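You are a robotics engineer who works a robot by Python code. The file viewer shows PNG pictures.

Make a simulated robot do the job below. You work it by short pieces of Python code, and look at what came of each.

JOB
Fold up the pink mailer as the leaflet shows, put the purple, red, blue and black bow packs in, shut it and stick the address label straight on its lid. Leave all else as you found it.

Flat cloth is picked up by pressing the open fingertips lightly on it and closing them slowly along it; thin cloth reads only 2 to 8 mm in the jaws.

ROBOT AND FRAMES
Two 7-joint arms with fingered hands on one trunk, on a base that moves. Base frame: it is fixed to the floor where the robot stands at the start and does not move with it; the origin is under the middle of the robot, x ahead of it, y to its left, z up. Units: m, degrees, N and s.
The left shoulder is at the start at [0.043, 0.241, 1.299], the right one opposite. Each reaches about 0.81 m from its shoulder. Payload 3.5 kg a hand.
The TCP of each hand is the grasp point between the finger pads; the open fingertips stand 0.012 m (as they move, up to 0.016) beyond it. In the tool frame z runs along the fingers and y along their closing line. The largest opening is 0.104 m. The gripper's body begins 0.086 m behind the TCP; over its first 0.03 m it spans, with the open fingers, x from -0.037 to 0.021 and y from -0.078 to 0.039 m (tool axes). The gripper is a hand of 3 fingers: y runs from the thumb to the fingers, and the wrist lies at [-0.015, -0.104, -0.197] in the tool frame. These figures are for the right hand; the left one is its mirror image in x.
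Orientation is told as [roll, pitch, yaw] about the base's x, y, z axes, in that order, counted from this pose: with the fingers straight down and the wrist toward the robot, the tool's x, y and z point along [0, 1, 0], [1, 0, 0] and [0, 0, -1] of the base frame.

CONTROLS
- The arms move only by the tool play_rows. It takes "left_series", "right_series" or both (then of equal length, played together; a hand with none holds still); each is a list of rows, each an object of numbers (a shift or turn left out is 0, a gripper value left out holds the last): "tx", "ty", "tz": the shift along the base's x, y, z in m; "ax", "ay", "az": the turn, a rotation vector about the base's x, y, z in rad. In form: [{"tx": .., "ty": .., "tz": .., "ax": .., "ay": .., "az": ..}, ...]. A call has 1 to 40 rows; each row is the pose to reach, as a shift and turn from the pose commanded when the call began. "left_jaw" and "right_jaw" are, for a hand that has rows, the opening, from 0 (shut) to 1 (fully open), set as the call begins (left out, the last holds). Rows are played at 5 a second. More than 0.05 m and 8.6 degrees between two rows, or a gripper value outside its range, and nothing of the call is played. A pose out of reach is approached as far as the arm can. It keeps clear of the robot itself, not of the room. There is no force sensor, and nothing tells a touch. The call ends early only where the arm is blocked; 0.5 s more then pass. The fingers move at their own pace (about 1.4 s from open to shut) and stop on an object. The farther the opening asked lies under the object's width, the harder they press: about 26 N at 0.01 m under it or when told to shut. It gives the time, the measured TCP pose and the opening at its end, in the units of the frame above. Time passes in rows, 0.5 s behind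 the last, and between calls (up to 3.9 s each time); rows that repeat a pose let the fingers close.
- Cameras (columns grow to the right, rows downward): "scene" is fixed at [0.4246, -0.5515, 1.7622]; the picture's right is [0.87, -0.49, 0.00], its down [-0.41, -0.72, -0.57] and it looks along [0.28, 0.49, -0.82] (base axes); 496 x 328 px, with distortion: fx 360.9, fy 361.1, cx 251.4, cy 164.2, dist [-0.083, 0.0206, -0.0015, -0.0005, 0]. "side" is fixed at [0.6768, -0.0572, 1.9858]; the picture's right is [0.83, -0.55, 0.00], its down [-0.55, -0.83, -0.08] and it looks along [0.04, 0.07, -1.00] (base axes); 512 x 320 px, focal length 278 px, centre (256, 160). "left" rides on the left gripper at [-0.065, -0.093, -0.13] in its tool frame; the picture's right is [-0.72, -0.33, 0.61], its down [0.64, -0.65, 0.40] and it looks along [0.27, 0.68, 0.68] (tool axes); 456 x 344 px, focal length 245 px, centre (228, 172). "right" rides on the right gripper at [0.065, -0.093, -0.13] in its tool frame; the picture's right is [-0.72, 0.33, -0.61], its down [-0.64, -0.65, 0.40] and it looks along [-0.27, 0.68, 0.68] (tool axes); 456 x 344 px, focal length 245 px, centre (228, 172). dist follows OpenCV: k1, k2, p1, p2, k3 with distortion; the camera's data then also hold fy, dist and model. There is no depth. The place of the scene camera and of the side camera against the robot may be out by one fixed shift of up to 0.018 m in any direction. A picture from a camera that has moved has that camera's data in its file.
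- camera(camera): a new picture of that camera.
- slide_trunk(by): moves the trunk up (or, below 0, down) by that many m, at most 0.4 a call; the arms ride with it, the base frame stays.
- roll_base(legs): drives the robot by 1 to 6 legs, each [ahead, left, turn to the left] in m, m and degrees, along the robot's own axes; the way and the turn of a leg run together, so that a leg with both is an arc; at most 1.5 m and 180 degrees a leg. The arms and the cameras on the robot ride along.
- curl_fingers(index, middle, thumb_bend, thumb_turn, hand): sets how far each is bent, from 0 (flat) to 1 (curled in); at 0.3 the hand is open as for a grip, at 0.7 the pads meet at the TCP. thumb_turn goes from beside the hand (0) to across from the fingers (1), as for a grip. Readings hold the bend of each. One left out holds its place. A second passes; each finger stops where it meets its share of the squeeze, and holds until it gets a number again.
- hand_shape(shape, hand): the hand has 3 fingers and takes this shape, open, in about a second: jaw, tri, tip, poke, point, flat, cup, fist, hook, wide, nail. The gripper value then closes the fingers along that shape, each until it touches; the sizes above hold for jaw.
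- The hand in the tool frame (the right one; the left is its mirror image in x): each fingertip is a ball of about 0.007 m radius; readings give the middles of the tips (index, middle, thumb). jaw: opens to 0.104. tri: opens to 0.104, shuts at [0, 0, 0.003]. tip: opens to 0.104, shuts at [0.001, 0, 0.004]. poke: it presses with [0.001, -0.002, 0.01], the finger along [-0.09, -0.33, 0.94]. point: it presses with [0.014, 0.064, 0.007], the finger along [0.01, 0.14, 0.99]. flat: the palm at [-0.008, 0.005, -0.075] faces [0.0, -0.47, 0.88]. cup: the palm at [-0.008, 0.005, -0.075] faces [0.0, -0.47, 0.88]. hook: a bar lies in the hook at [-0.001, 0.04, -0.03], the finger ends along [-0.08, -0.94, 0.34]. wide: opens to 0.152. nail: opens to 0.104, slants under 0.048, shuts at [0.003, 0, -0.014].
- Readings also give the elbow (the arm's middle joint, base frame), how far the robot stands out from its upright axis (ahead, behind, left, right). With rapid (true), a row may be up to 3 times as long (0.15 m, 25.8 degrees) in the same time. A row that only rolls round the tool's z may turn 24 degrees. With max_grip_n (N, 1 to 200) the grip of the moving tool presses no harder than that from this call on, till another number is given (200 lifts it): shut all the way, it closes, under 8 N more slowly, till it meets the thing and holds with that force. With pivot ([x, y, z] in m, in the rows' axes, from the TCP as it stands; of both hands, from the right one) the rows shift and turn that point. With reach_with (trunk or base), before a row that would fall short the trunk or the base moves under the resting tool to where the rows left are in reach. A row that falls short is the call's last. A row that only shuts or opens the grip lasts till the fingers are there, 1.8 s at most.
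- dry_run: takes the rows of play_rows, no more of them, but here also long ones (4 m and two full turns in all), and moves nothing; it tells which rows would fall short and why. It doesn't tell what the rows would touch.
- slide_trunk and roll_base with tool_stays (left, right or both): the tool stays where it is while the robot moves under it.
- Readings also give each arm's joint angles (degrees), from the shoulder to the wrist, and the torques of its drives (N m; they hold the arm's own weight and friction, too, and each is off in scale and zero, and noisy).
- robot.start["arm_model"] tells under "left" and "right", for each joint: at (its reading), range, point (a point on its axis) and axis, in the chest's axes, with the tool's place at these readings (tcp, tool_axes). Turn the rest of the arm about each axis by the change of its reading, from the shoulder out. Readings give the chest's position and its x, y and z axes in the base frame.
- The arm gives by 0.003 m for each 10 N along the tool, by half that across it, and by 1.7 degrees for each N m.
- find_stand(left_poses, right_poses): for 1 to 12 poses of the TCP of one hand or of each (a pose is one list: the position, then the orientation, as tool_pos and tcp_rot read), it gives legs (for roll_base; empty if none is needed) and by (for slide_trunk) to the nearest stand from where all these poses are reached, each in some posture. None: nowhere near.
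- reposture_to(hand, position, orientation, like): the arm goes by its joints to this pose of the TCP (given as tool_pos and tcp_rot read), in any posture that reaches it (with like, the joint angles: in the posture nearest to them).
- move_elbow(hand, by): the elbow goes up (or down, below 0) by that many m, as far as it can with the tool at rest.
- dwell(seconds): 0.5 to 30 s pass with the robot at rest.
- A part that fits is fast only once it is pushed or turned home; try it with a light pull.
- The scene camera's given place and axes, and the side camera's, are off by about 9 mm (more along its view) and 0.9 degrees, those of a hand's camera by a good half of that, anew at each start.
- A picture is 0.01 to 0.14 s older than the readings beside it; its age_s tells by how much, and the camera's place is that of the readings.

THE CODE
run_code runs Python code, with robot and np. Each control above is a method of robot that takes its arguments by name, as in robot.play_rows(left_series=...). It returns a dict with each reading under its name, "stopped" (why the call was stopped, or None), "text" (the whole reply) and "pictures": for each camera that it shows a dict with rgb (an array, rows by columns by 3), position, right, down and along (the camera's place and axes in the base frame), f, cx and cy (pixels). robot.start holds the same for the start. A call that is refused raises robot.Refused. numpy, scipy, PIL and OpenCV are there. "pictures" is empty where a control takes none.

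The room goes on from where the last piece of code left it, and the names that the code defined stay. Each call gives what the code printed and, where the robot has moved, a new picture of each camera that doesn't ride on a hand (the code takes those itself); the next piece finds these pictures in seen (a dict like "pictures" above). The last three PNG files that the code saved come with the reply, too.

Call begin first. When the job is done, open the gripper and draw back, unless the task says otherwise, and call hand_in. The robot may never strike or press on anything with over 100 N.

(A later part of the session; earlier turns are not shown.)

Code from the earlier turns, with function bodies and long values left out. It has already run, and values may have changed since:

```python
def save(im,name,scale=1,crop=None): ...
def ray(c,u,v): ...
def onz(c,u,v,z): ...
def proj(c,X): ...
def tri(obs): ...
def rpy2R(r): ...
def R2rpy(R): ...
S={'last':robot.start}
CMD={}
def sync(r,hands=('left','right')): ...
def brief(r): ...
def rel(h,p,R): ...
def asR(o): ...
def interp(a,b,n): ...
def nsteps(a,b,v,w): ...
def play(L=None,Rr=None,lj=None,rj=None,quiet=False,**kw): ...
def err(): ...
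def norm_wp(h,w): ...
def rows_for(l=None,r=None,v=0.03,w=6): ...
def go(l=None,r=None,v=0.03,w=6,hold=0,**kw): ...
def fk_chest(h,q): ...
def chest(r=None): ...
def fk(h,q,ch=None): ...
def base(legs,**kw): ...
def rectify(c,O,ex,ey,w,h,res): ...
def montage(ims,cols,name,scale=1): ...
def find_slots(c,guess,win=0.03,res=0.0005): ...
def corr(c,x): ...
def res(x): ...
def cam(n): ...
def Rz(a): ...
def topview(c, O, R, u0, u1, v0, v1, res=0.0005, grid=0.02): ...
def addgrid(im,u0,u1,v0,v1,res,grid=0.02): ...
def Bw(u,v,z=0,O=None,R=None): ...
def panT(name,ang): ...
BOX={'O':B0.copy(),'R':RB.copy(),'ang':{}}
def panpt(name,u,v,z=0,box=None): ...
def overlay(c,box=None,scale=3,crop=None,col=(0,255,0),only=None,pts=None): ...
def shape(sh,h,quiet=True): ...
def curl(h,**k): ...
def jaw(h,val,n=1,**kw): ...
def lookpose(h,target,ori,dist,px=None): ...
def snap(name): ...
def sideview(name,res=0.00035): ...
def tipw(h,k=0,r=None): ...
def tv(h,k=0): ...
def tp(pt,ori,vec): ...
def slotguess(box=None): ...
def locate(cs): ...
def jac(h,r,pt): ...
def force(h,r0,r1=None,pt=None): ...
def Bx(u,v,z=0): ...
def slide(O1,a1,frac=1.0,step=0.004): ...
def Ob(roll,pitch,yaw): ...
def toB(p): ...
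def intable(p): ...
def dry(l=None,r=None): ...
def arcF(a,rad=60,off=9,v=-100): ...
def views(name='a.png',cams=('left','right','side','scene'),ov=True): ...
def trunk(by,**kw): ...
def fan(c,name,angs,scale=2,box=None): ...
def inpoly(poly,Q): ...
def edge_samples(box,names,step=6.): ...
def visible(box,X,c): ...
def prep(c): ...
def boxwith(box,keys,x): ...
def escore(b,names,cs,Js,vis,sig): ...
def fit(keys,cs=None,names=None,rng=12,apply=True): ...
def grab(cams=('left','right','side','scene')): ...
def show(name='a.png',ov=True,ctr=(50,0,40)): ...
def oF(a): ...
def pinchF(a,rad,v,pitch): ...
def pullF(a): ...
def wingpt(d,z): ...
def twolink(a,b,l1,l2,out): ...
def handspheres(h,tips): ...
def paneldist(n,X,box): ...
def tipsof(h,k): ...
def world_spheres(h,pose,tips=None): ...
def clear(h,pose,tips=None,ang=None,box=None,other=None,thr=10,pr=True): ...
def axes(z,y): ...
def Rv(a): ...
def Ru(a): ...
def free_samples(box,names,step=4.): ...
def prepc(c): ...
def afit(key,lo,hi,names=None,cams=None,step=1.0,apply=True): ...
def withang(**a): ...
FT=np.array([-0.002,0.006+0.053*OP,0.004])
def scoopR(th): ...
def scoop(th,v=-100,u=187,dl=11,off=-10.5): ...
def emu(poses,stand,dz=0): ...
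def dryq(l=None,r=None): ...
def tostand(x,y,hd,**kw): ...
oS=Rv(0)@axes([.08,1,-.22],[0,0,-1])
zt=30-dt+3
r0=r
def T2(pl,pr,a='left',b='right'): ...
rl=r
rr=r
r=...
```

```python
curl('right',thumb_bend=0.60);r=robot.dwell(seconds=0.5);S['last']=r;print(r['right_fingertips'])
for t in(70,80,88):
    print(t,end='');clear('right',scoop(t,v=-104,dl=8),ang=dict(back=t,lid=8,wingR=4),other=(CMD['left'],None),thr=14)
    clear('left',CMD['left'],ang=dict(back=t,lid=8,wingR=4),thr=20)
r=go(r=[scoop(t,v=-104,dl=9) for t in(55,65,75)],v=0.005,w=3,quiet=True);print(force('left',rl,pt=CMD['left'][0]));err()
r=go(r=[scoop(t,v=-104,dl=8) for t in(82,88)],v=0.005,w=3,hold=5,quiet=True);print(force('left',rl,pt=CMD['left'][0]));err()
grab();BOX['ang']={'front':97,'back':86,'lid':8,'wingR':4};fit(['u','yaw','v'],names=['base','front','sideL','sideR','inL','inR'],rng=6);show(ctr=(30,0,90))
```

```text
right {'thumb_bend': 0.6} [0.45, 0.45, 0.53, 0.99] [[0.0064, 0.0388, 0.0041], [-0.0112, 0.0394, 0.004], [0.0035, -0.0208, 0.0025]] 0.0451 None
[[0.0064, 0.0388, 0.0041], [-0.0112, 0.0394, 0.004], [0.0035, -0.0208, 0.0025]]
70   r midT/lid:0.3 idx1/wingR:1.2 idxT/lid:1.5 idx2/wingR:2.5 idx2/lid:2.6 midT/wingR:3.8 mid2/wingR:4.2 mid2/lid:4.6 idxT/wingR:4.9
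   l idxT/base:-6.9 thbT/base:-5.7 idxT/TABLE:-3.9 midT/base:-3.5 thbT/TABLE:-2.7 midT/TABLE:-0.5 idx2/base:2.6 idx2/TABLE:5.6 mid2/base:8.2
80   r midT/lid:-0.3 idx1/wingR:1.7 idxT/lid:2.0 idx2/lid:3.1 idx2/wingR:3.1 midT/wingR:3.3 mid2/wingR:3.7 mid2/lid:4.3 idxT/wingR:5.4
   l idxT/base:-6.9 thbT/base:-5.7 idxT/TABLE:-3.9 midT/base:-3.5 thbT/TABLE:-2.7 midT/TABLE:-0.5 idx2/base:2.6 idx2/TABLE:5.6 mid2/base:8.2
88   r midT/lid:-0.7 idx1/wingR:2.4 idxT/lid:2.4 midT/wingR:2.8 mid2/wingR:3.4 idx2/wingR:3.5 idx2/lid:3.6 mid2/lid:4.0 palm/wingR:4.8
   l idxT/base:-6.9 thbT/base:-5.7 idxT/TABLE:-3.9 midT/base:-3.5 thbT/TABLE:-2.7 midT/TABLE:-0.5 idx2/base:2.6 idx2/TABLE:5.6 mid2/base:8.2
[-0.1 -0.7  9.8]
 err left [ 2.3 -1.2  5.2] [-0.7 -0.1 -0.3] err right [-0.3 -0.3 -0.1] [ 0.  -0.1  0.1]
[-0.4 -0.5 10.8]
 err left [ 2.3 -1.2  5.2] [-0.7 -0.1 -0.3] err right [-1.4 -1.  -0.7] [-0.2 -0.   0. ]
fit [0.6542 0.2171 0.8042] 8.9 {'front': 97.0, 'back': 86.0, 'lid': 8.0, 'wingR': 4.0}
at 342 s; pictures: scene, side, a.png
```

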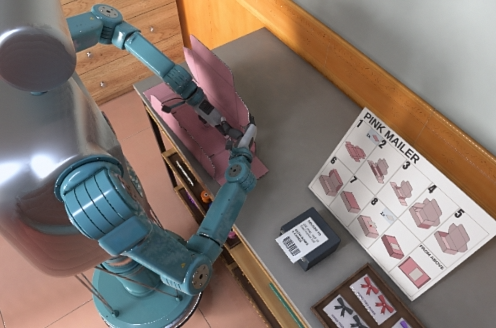

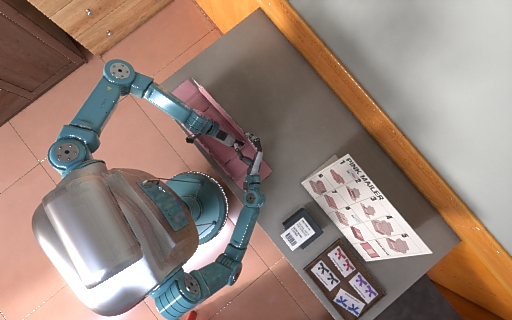

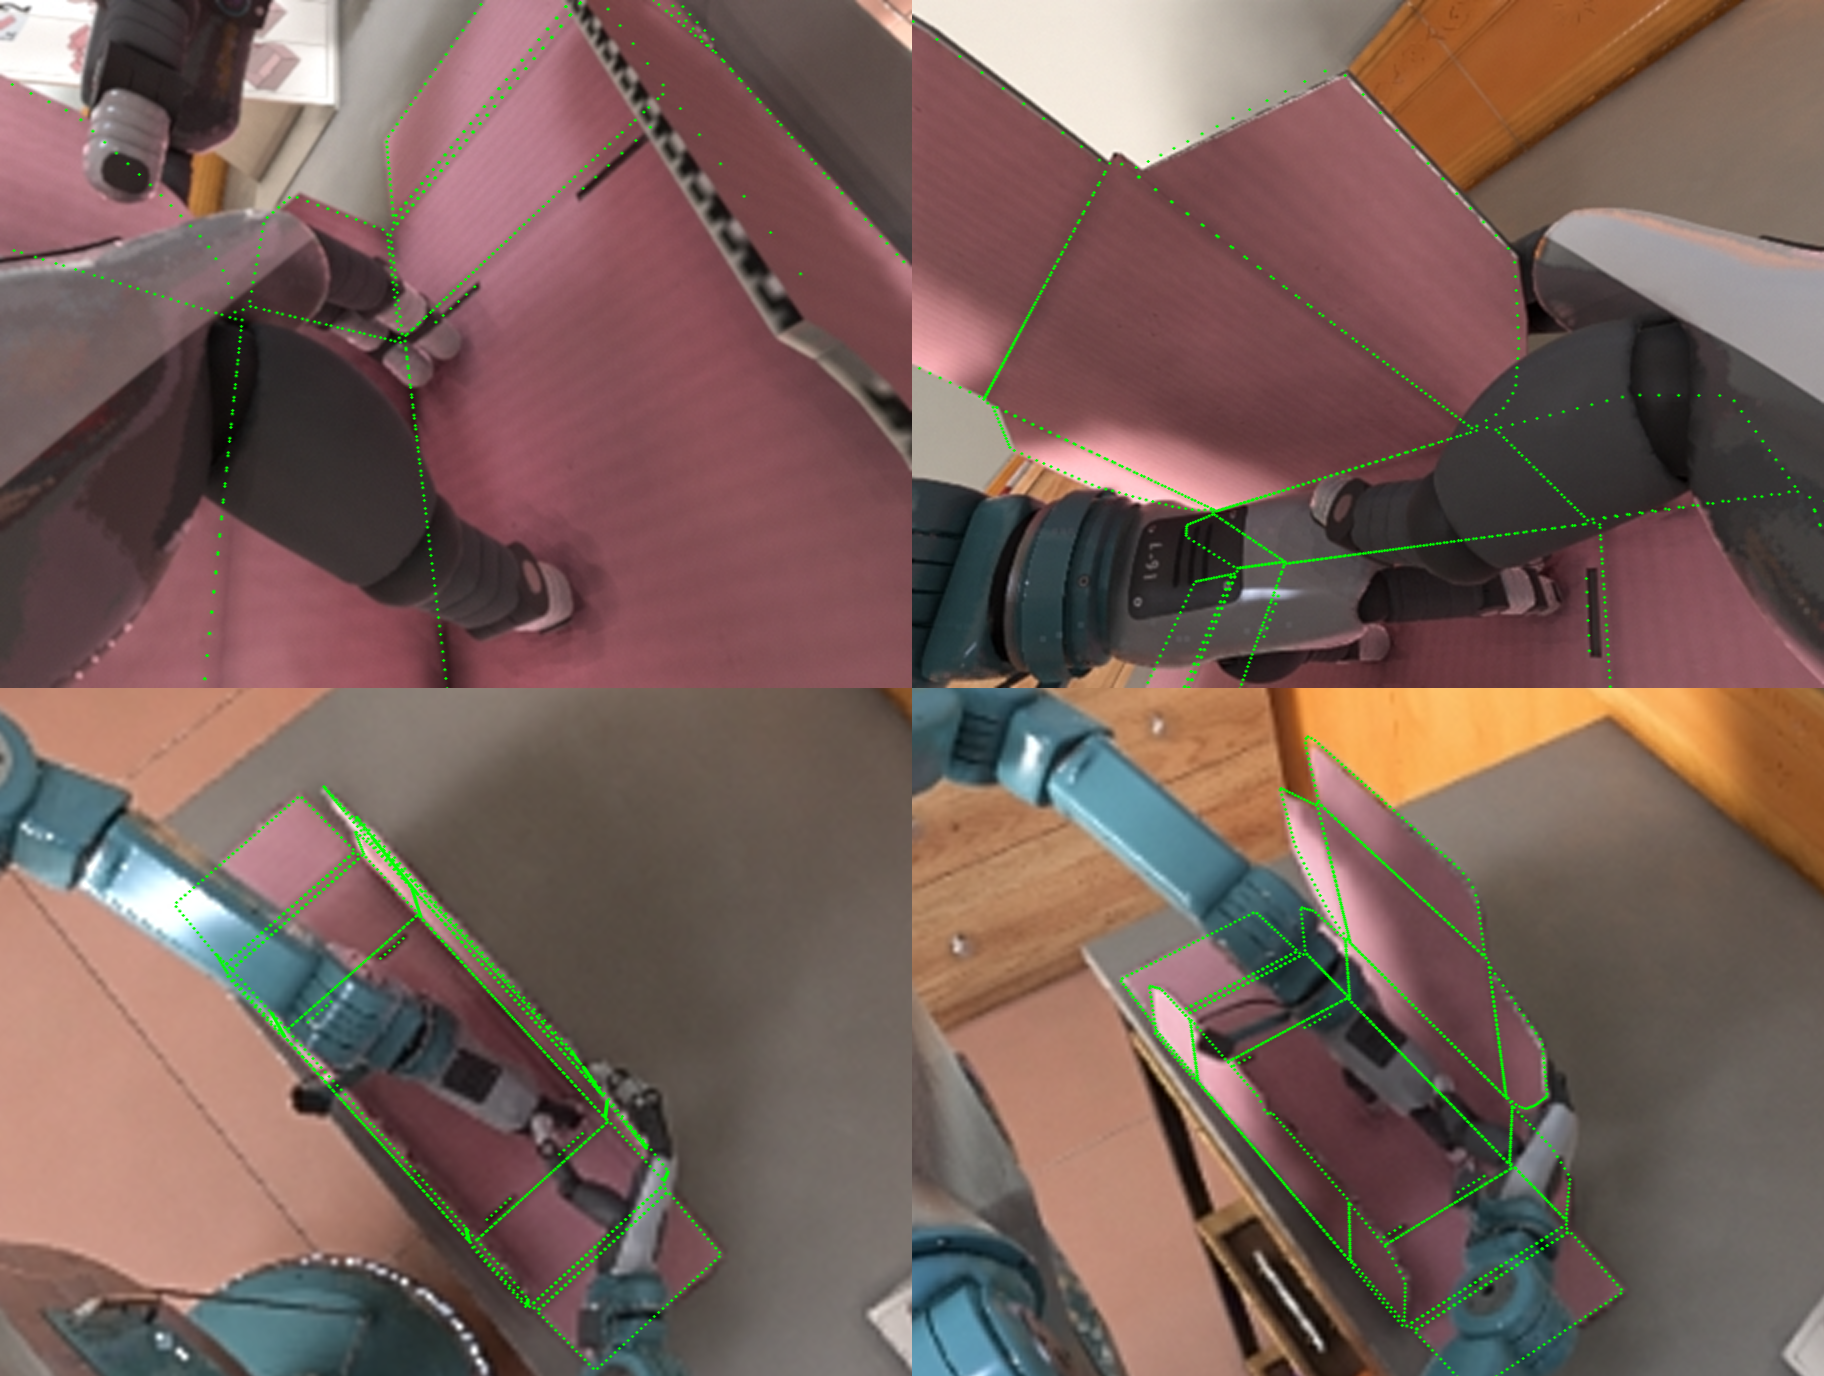

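```python
r=go(r=[scoop(t,v=-104,dl=dl) for t,dl in((78,6),(68,4),(58,1),(48,0))],v=0.008,w=4,quiet=True)
r=go(l=[(Bx(25,-40,50),None),(Bx(-20,-20,120),Ob(5,0,-40))],v=0.02,quiet=True)
grab();BOX['ang']={'front':97,'back':55,'lid':0,'wingR':0};fit(['u','yaw','v'],names=['base','front','sideL','sideR','inL','inR'],rng=4);afit('back',40,75,names=['lid','tuck','wingL','wingR','beL','beR']);show(ctr=(30,0,90))
for pit,yw,z in((-15,0,52),(-20,-10,52),(-25,-15,54)):
    pin=(Bx(-75,-35,z),Ob(0,pit,yw))
    print(pit,yw,end='');clear('left',pin,'shut',ang=dict(back=126,lid=8,wingR=4),other=(scoop(126,v=-104,dl=8),None),thr=20)
    for st in((0.254,0.05,6),(0.22,0.04,6),(0.19,0.03,6)):
        print('   ',st,dryq(l=emu([(pin[0]+[0,0,0.05],pin[1]),pin],st)),dryq(r=emu([scoop(t,v=-104,dl=8) for t in(48,90,126)],st)))
```

```text
fit [0.6543 0.2146 0.8042] 8.9 {'front': 97.0, 'back': 55.0, 'lid': 0.0, 'wingR': 0.0}
back 51.0 {'left': (51.0, 33.5), 'right': (51.0, 87.8), 'side': (52.0, 36.8), 'scene': (52.0, 37.9)}
-15 0   l idx2/front:-4.9 idxT/front:-2.5 midT/front:-2.5 thbT/front:-2.4 mid2/front:-0.3 idx1/front:4.1 palm/lid:6.4 mid1/lid:9.9 idx1/lid:11.8
    (0.254, 0.05, 6) left hand would fall short: row 1, 2 (row 1: the arm would meet the robot's body; short by 0.009 m and 6.0 degrees; the last pose is in reach with the OK
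    (0.22, 0.04, 6) OK OK
    (0.19, 0.03, 6) OK OK
-20 -10   l idx2/front:-7.5 idxT/front:-3.5 thbT/front:-3.1 midT/front:-0.6 mid2/front:0.4 idx1/front:4.0 palm/lid:10.3 mid1/lid:13.8 thb1/front:13.9
    (0.254, 0.05, 6) left hand would fall short: row 1 (row 1: joint 4 at its end (1 is at the shoulder); short by 0.031 m and 18.0 degrees; another posture of the arm rea OK
    (0.22, 0.04, 6) OK OK
    (0.19, 0.03, 6) OK OK
-25 -15   l idx2/front:-7.5 idxT/front:-4.4 thbT/front:-3.5 mid2/front:-0.1 midT/front:-0.0 idx1/front:6.5 palm/lid:13.7 thb1/front:14.1 mid1/front:16.0
    (0.254, 0.05, 6) left hand would fall short: row 1 (row 1: joint 4 at its end (1 is at the shoulder); short by 0.034 m and 20.0 degrees; another posture of the arm rea OK
    (0.22, 0.04, 6) OK OK
    (0.19, 0.03, 6) OK OK
at 347 s; pictures: scene, side, a.png
```

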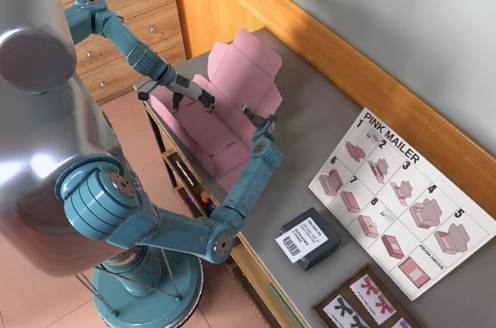

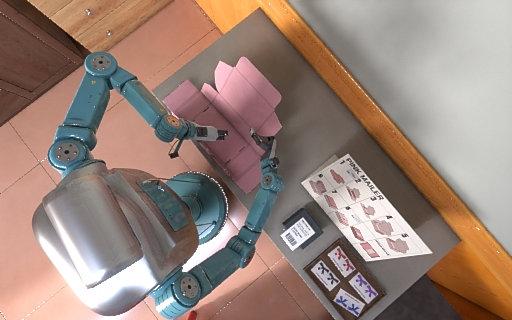

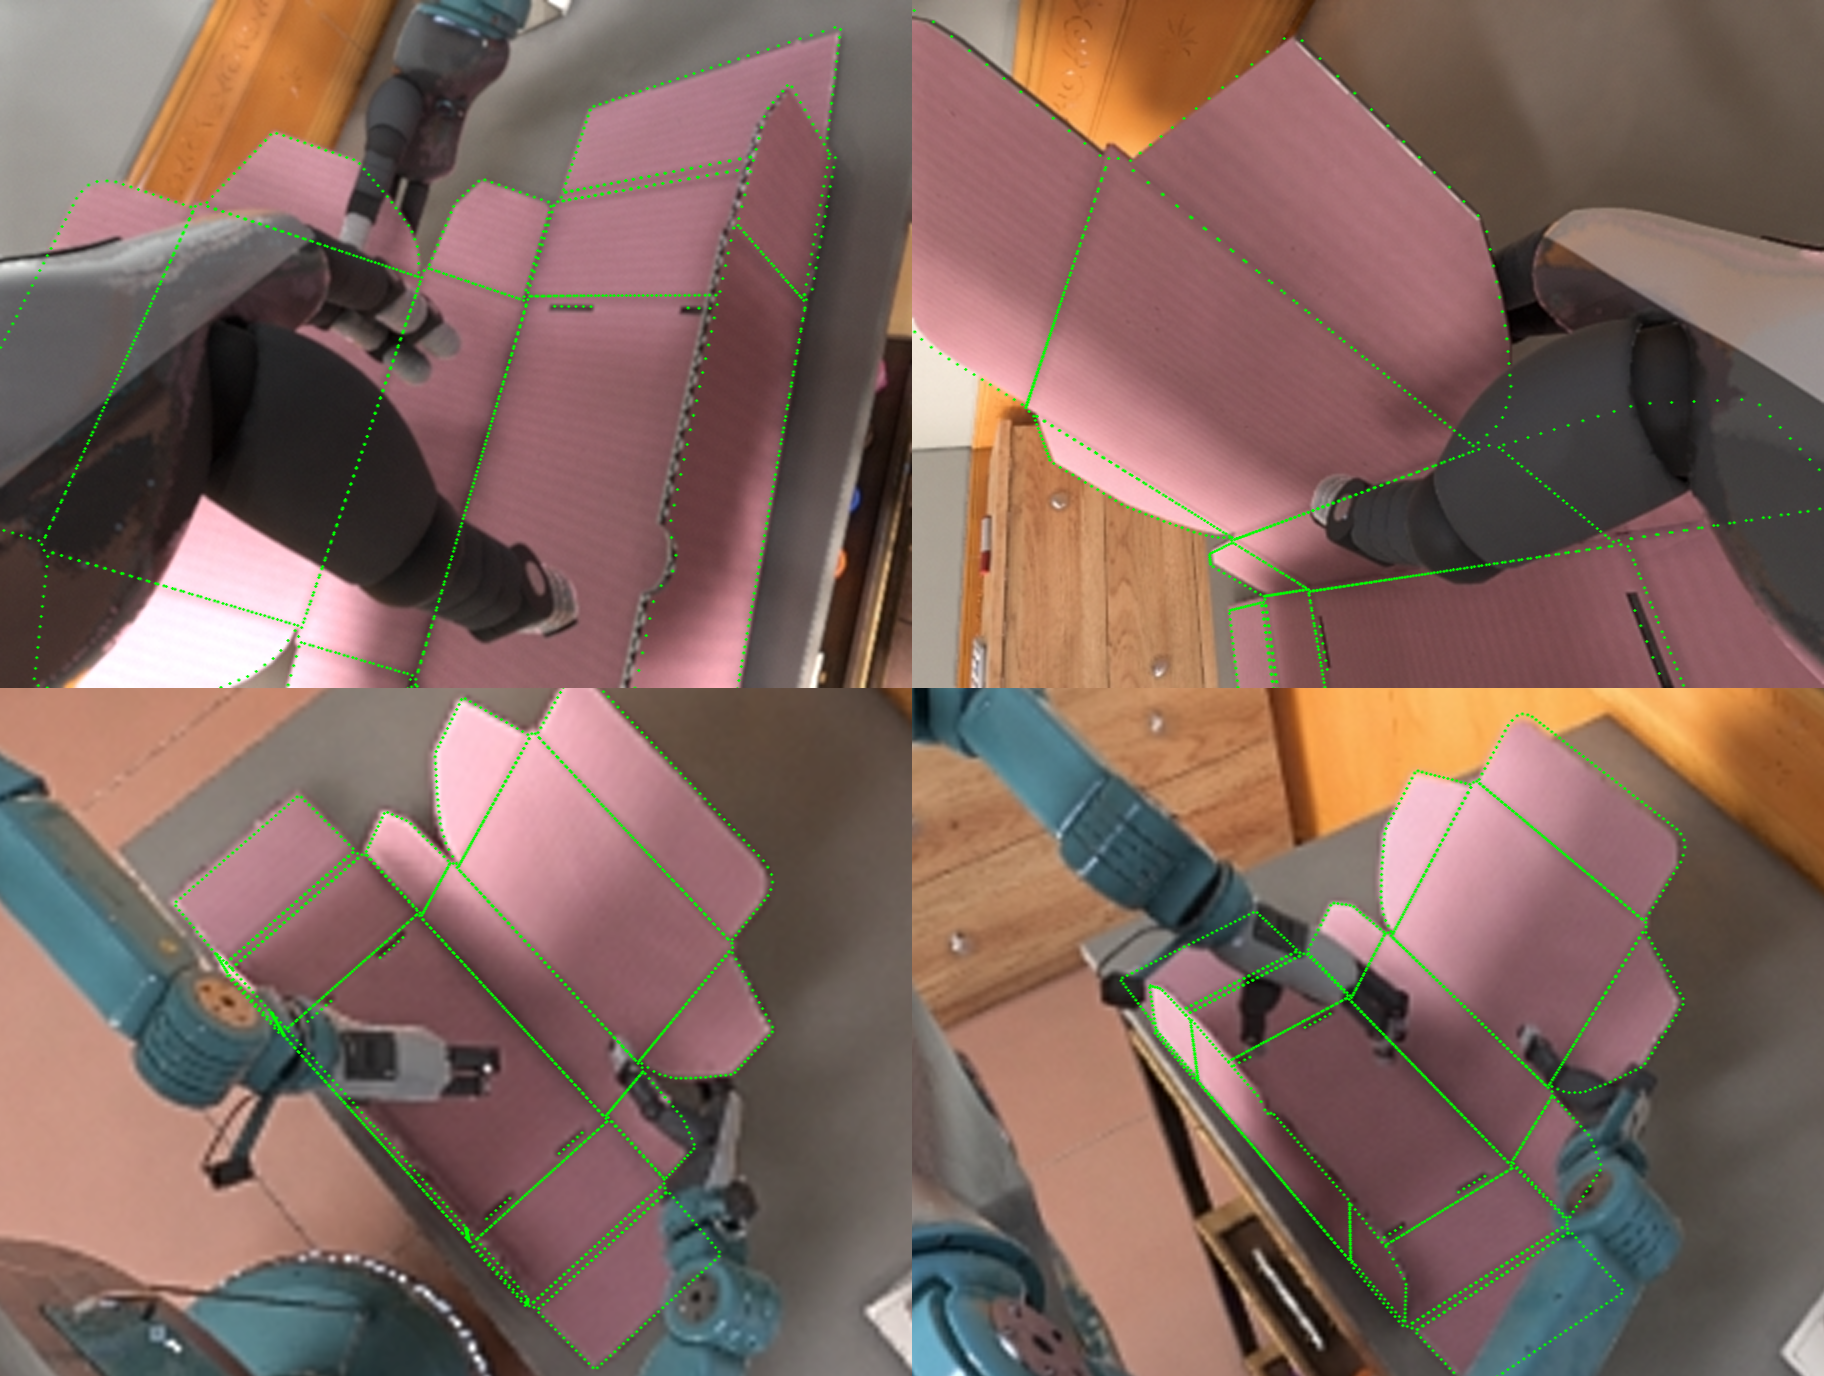

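```python
r=tostand(0.205,0.035,6,tool_stays='both')
pin=(Bx(-73,-40,58),Ob(0,-14,0))
r=go(l=(Bx(-85,-40,110),pin[1]),lj=0.4,hold=1,quiet=True)
r=go(l=pin,v=0.012,hold=1,quiet=True);rl=r
jaw('left',0.0,n=6,max_grip_n=200)
r=go(l=(Bx(-74,-40,55),None),v=0.002,quiet=True);print(force('left',rl,pt=CMD['left'][0]));err()
r=go(r=[scoop(t,v=-104,dl=dl,u=u) for t,dl,u in((55,2,188),(66,4,187),(76,6,186),(86,7,185),(96,7,184),(106,7,183))],v=0.005,w=3,quiet=True);print(force('left',rl,pt=CMD['left'][0]));err()
grab();BOX['ang']={'front':97,'back':103,'lid':7,'wingR':4};fit(['u','yaw','v'],names=['base','sideL','sideR','inL','inR'],rng=10);afit('back',85,115,names=['beL','beR','lid','tuck','wingL']);show(ctr=(30,0,90))
```

```text
t=349.0 stopped=None
 left: [0.6375 0.1963 0.9238] [5.1, -0.1, -31.3] gap 0.0832 q [76.2, 47.7, -85.0, 125.1, 43.5, -64.7, 44.8]
 right: [0.799  0.1303 0.9061] [92.0, 40.6, 9.0] gap 0.0447 q [42.3, 6.4, -29.8, 61.5, 79.0, -45.0, 60.0]
[0.201, 0.034, 6.1] [0.2469, 0.0365, 1.2123]
left jaw 0.0 [0.71, 0.7, 0.7, 1.0] [[-0.0044, 0.0041, 0.0032], [0.0135, 0.0045, 0.0036], [0.0012, -0.0074, 0.002]] 0.0002 None
[0.7 0.5 1.3]
 err left [0.7 0.2 1.5] [ 0.  -0.1  0. ] err right [ 0.   0.  -0.2] [-0.   0.  -0.1]
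[-1.1 -0.5  2.6]
 err left [ 0.  -0.6  1.5] [ 0.   0.  -0.2] err right [ 0.   0.8 -2.3] [ 0.  -0.3 -0.3]
fit [0.6504 0.2181 0.8042] 9.5 {'front': 97.0, 'back': 103.0, 'lid': 7.0, 'wingR': 4.0}
back 104.0 {'left': (101.0, 6.9), 'right': (104.0, 36.5), 'side': (89.0, 20.0), 'scene': (104.0, 10.3)}
at 362 s; pictures: scene, side, a.png
```

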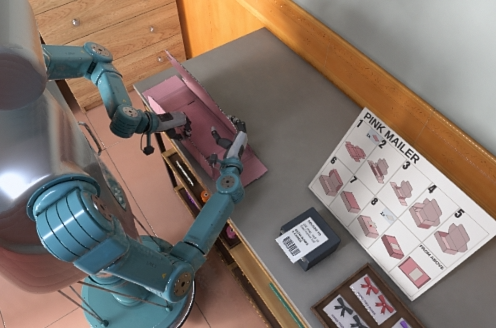

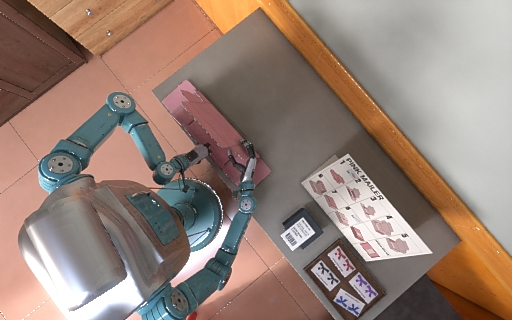

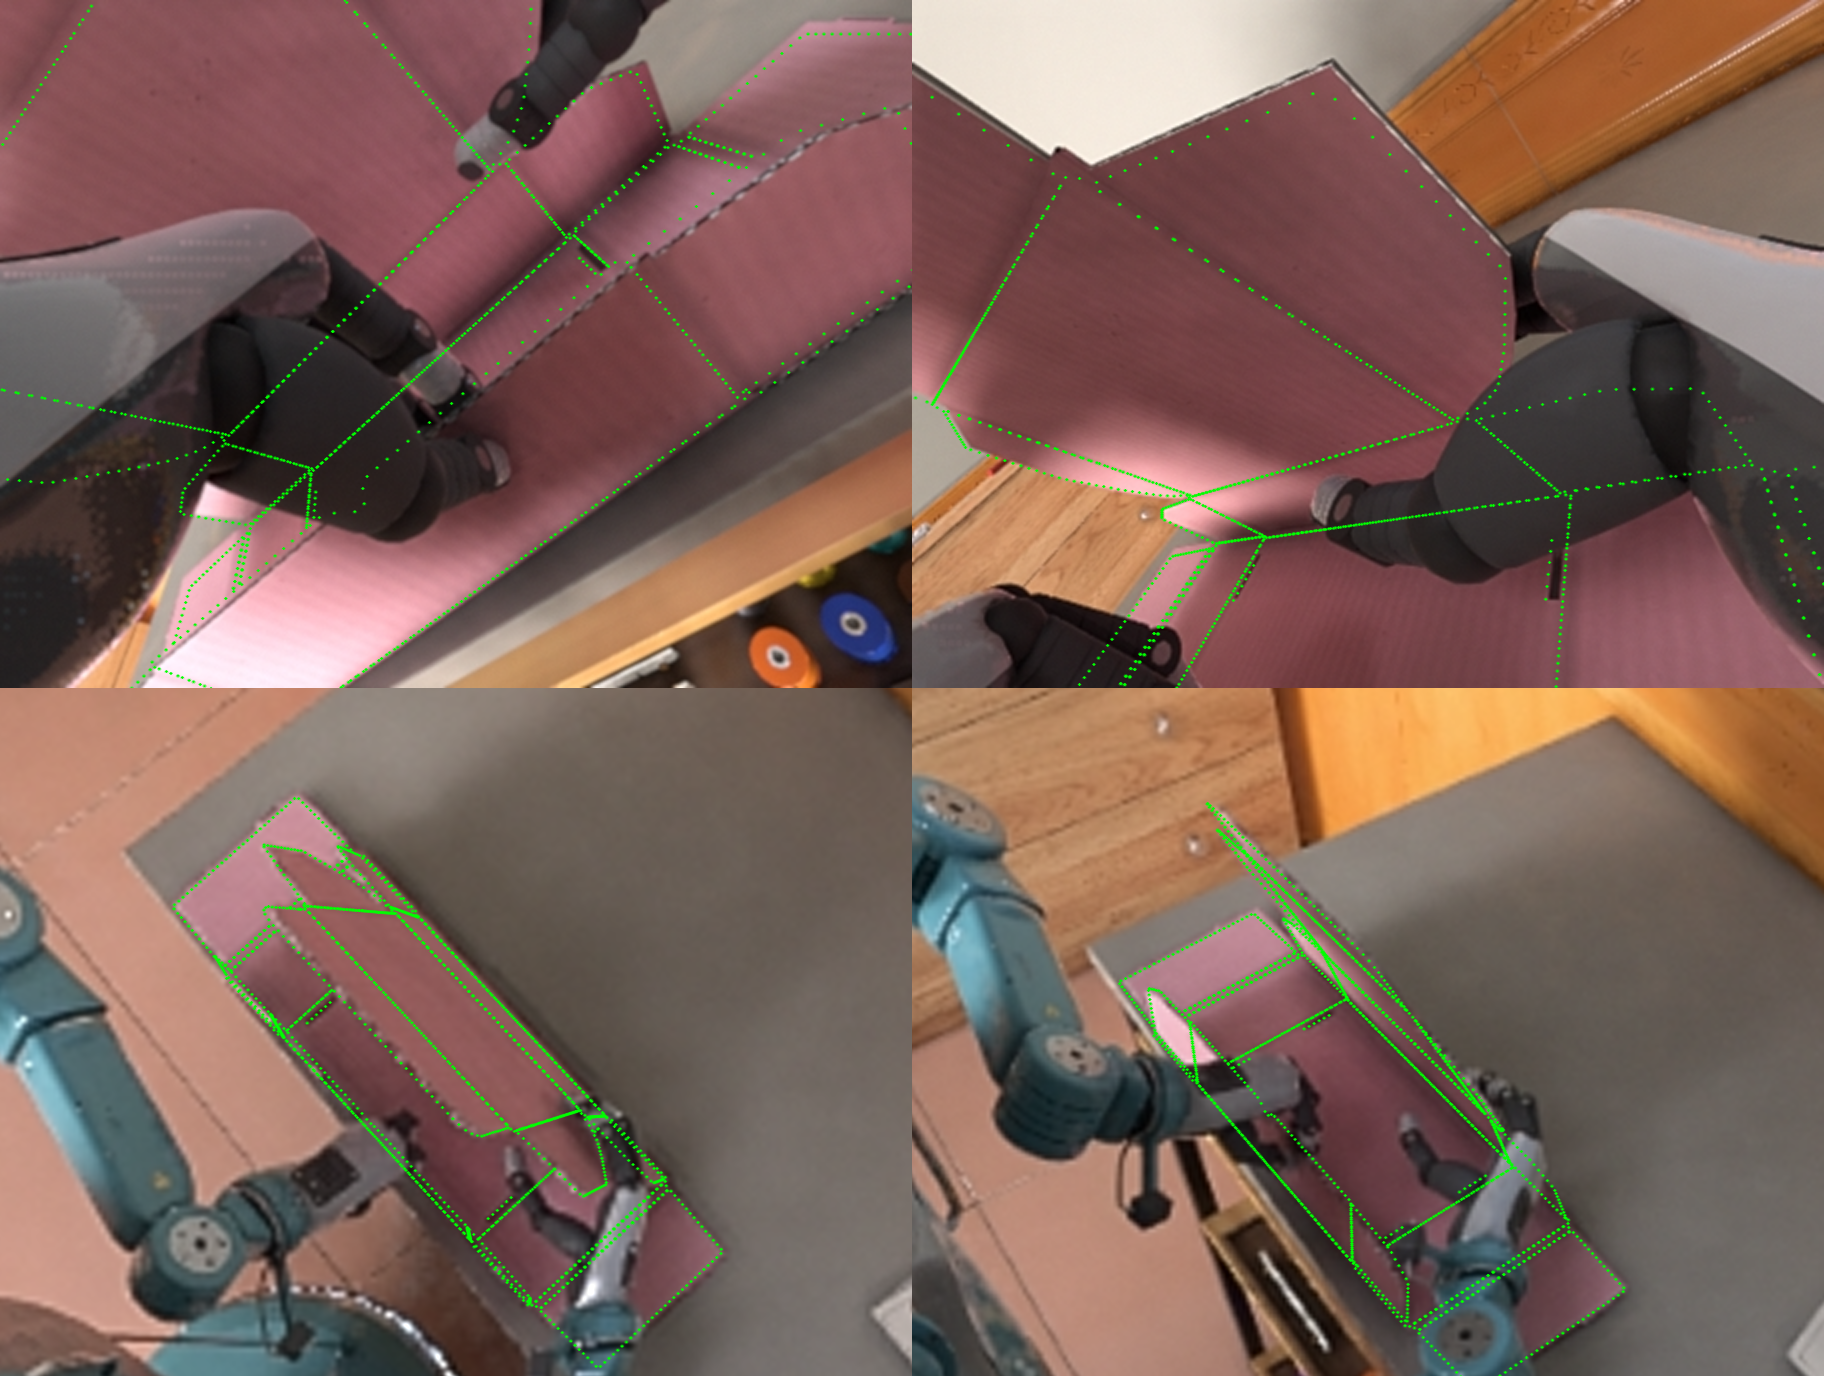

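```python
clear('right',scoop(126,v=-104,dl=7,u=180),ang=dict(back=126,lid=7,wingR=4),other=(CMD['left'],None),thr=12)
clear('left',CMD['left'],ang=dict(back=126,lid=7,wingR=4),thr=20)
r=go(r=[scoop(t,v=-104,dl=dl,u=u) for t,dl,u in((113,7,182),(120,7,181),(126,7,180))],v=0.004,w=3,quiet=True);print(force('left',rl,pt=CMD['left'][0]));err()
grab();BOX['ang']={'front':97,'back':124,'lid':7,'wingR':4};fit(['u','yaw','v'],names=['base','sideL','sideR','inL','inR'],rng=10);afit('back',105,135,names=['beL','beR']);afit('lid',-5,20,names=['lid','tuck','wingL']);show('b.png',ctr=(30,0,90))
robot.dwell(seconds=4)
r=go(r=[scoop(t,v=-104,dl=dl,u=u) for t,dl,u in((116,5,181),(106,3,183),(96,1,185),(86,0,186),(76,0,187))],v=0.007,w=4,quiet=True)
grab();BOX['ang']={'front':97,'back':90,'lid':0,'wingR':0};fit(['u','yaw','v'],names=['base','sideL','sideR','inL','inR'],rng=10);afit('back',70,110,names=['beL','beR','lid','tuck','wingL','wingR']);show(ctr=(30,0,90))
```

```text
r midT/lid:-4.6 midT/wingR:-0.1 mid2/wingR:0.2 mid2/lid:1.5 idxT/lid:4.4 palm/wingR:4.6 idx2/lid:6.4 idx2/wingR:6.4 idxT/wingR:8.3
   l thbT/front:-6.7 idx2/front:-2.6 idxT/front:-1.2 midT/front:-0.7 mid2/front:1.8 palm/lid:2.7 mid1/lid:6.2 idx1/front:7.7 idx1/lid:8.2
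[-1.2  0.3  2.9]
 err left [-0.1 -0.1  1.4] [-0.1  0.1 -0. ] err right [ 0.   1.1 -1.5] [ 0.2  0.  -0.1]
fit [0.6501 0.217  0.8042] 9.5 {'front': 97.0, 'back': 124.0, 'lid': 7.0, 'wingR': 4.0}
back 123.0 {'left': (128.0, 7.0), 'right': (105.0, 3.0), 'side': (122.0, 0.7), 'scene': (114.0, 6.2)}
lid 11.0 {'left': (20.0, 1.3), 'right': (-2.0, 1.7), 'side': (11.0, 13.1), 'scene': (11.0, 11.1)}
fit [0.6497 0.2164 0.8042] 9.5 {'front': 97.0, 'back': 90.0, 'lid': 0.0, 'wingR': 0.0}
back 97.0 {'left': (101.0, 24.5), 'right': (97.0, 25.6), 'side': (95.0, 38.1), 'scene': (97.0, 34.6)}
at 371 s; pictures: scene, side, b.png, a.png
```

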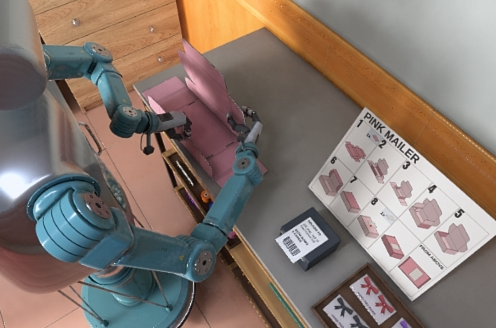

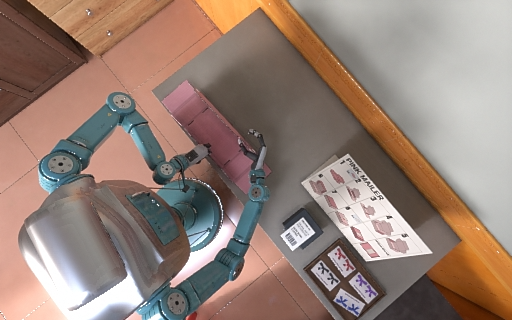

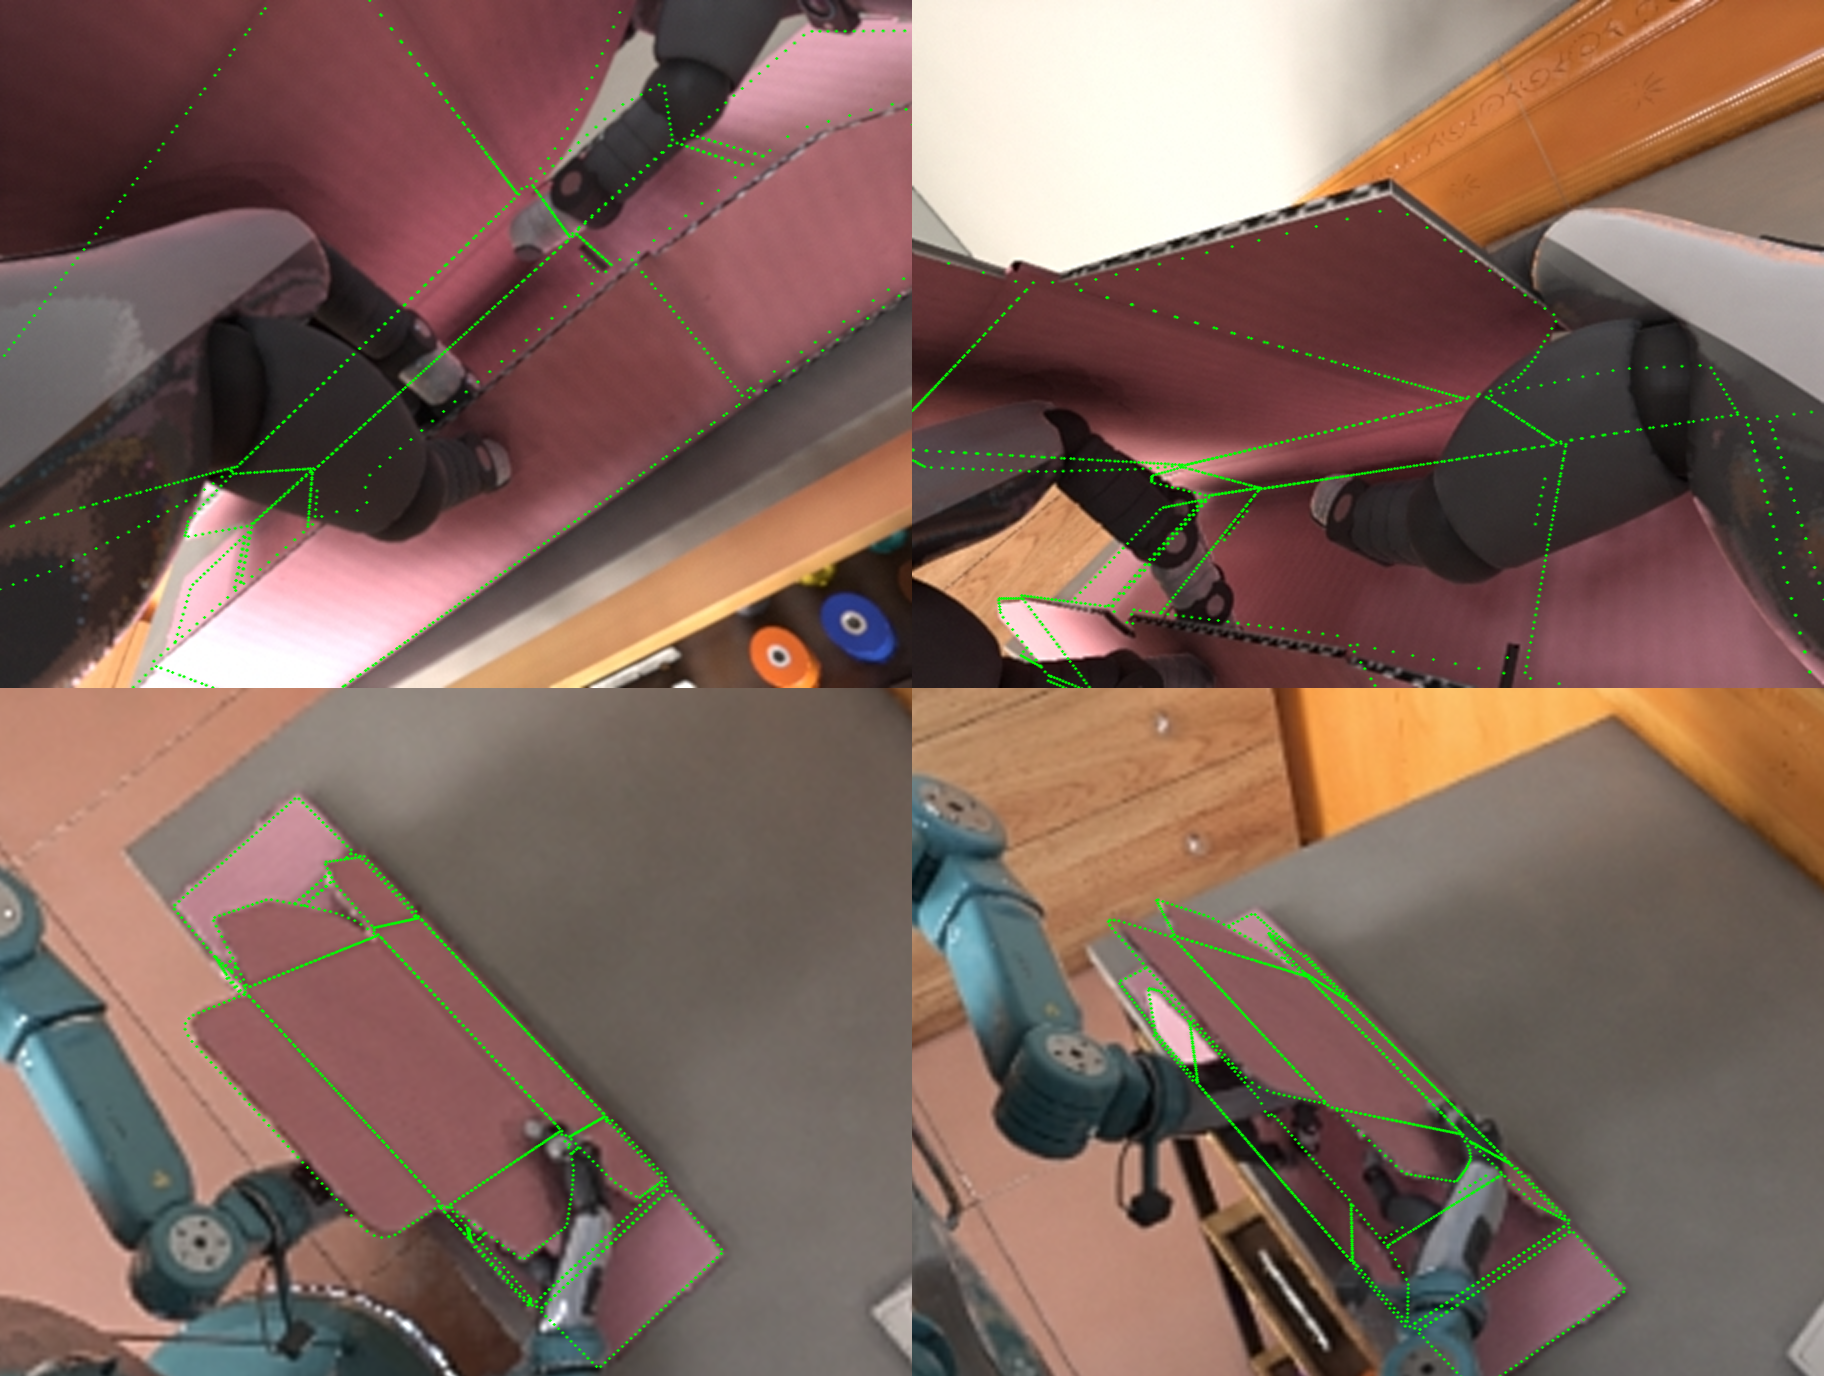

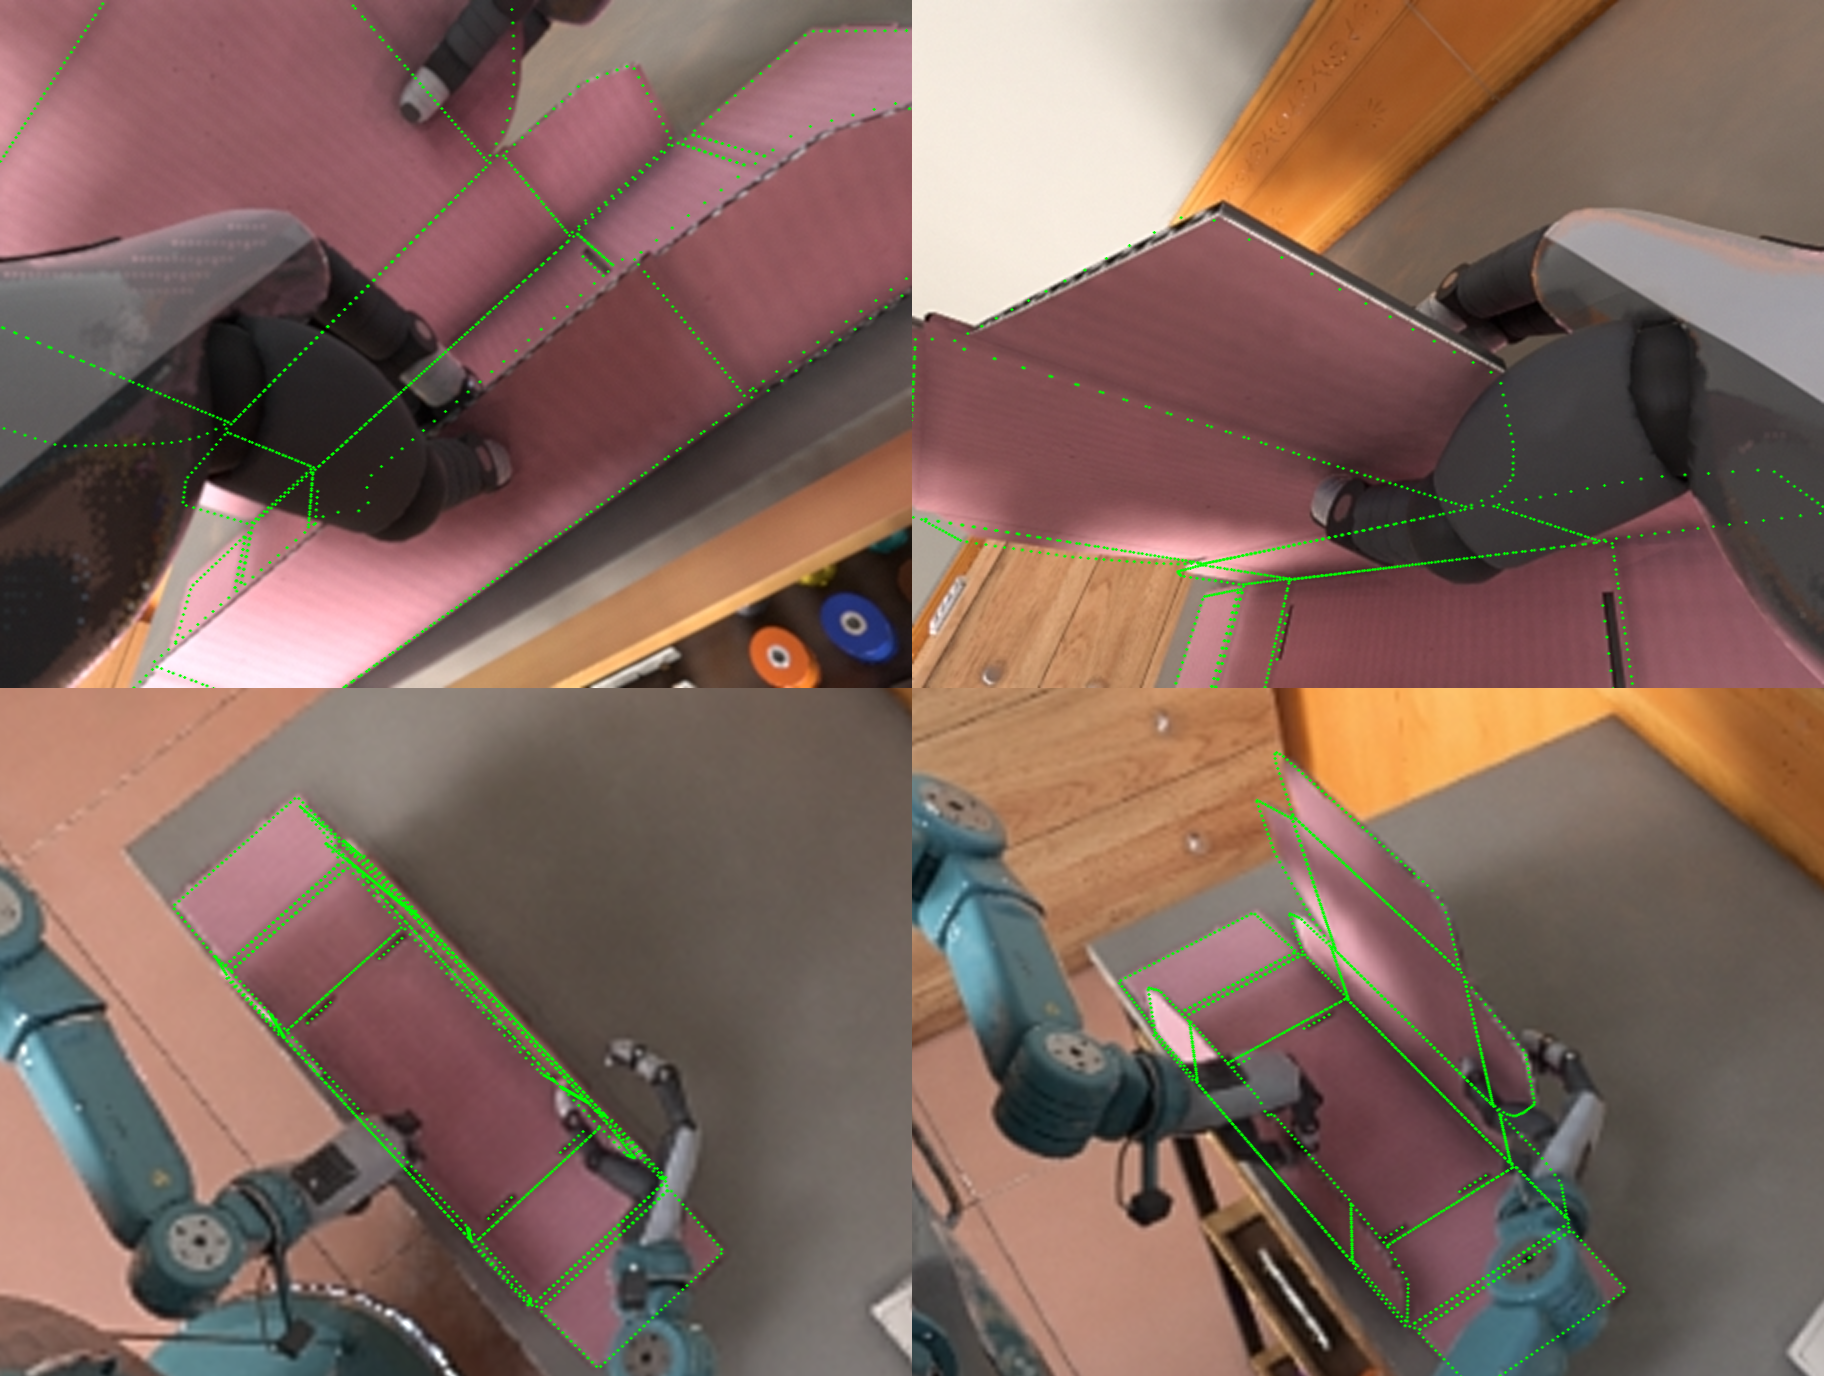

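```python
TH_=tv('right',2);print(TH_,toB(tipw('right',2)))
def thumbback(th,dl): return tp(panpt('lid',180,-100,8.5,withang(back=th,lid=dl)),scoopR(th-5),TH_)
for t in(90,78): clear('right',thumbback(t,-3),ang=dict(back=t,lid=-3),thr=12)
r=go(r=[thumbback(t,dl) for t,dl in((96,0),(88,-2),(78,-3))],v=0.005,w=3,hold=3,quiet=True)
grab();BOX['ang']['lid']=-3;afit('back',65,95,names=['beL','beR','lid','tuck','wingL','wingR'])
r=go(r=[thumbback(t,dl) for t,dl in((88,0),(103,0))],v=0.006,w=3,quiet=True)
grab();BOX['ang']['lid']=0;afit('back',75,105,names=['beL','beR','lid','tuck','wingL','wingR']);show(ctr=(30,0,90))
```

```text
[ 0.0035 -0.0208  0.0025] [  59.8918 -102.9761  119.7914]
   r thbT/lid:0.0 thbT/wingR:5.8 thb0/wingR:9.1
   r thbT/lid:-0.0 thbT/wingR:5.9 thb0/wingR:9.8
back 79.0 {'left': (86.0, 8.9), 'right': (78.0, 64.4), 'side': (80.0, 36.6), 'scene': (80.0, 45.4)}
back 85.0 {'left': (93.0, 7.2), 'right': (85.0, 70.9), 'side': (85.0, 28.5), 'scene': (86.0, 43.0)}
at 377 s; pictures: scene, side, a.png
```

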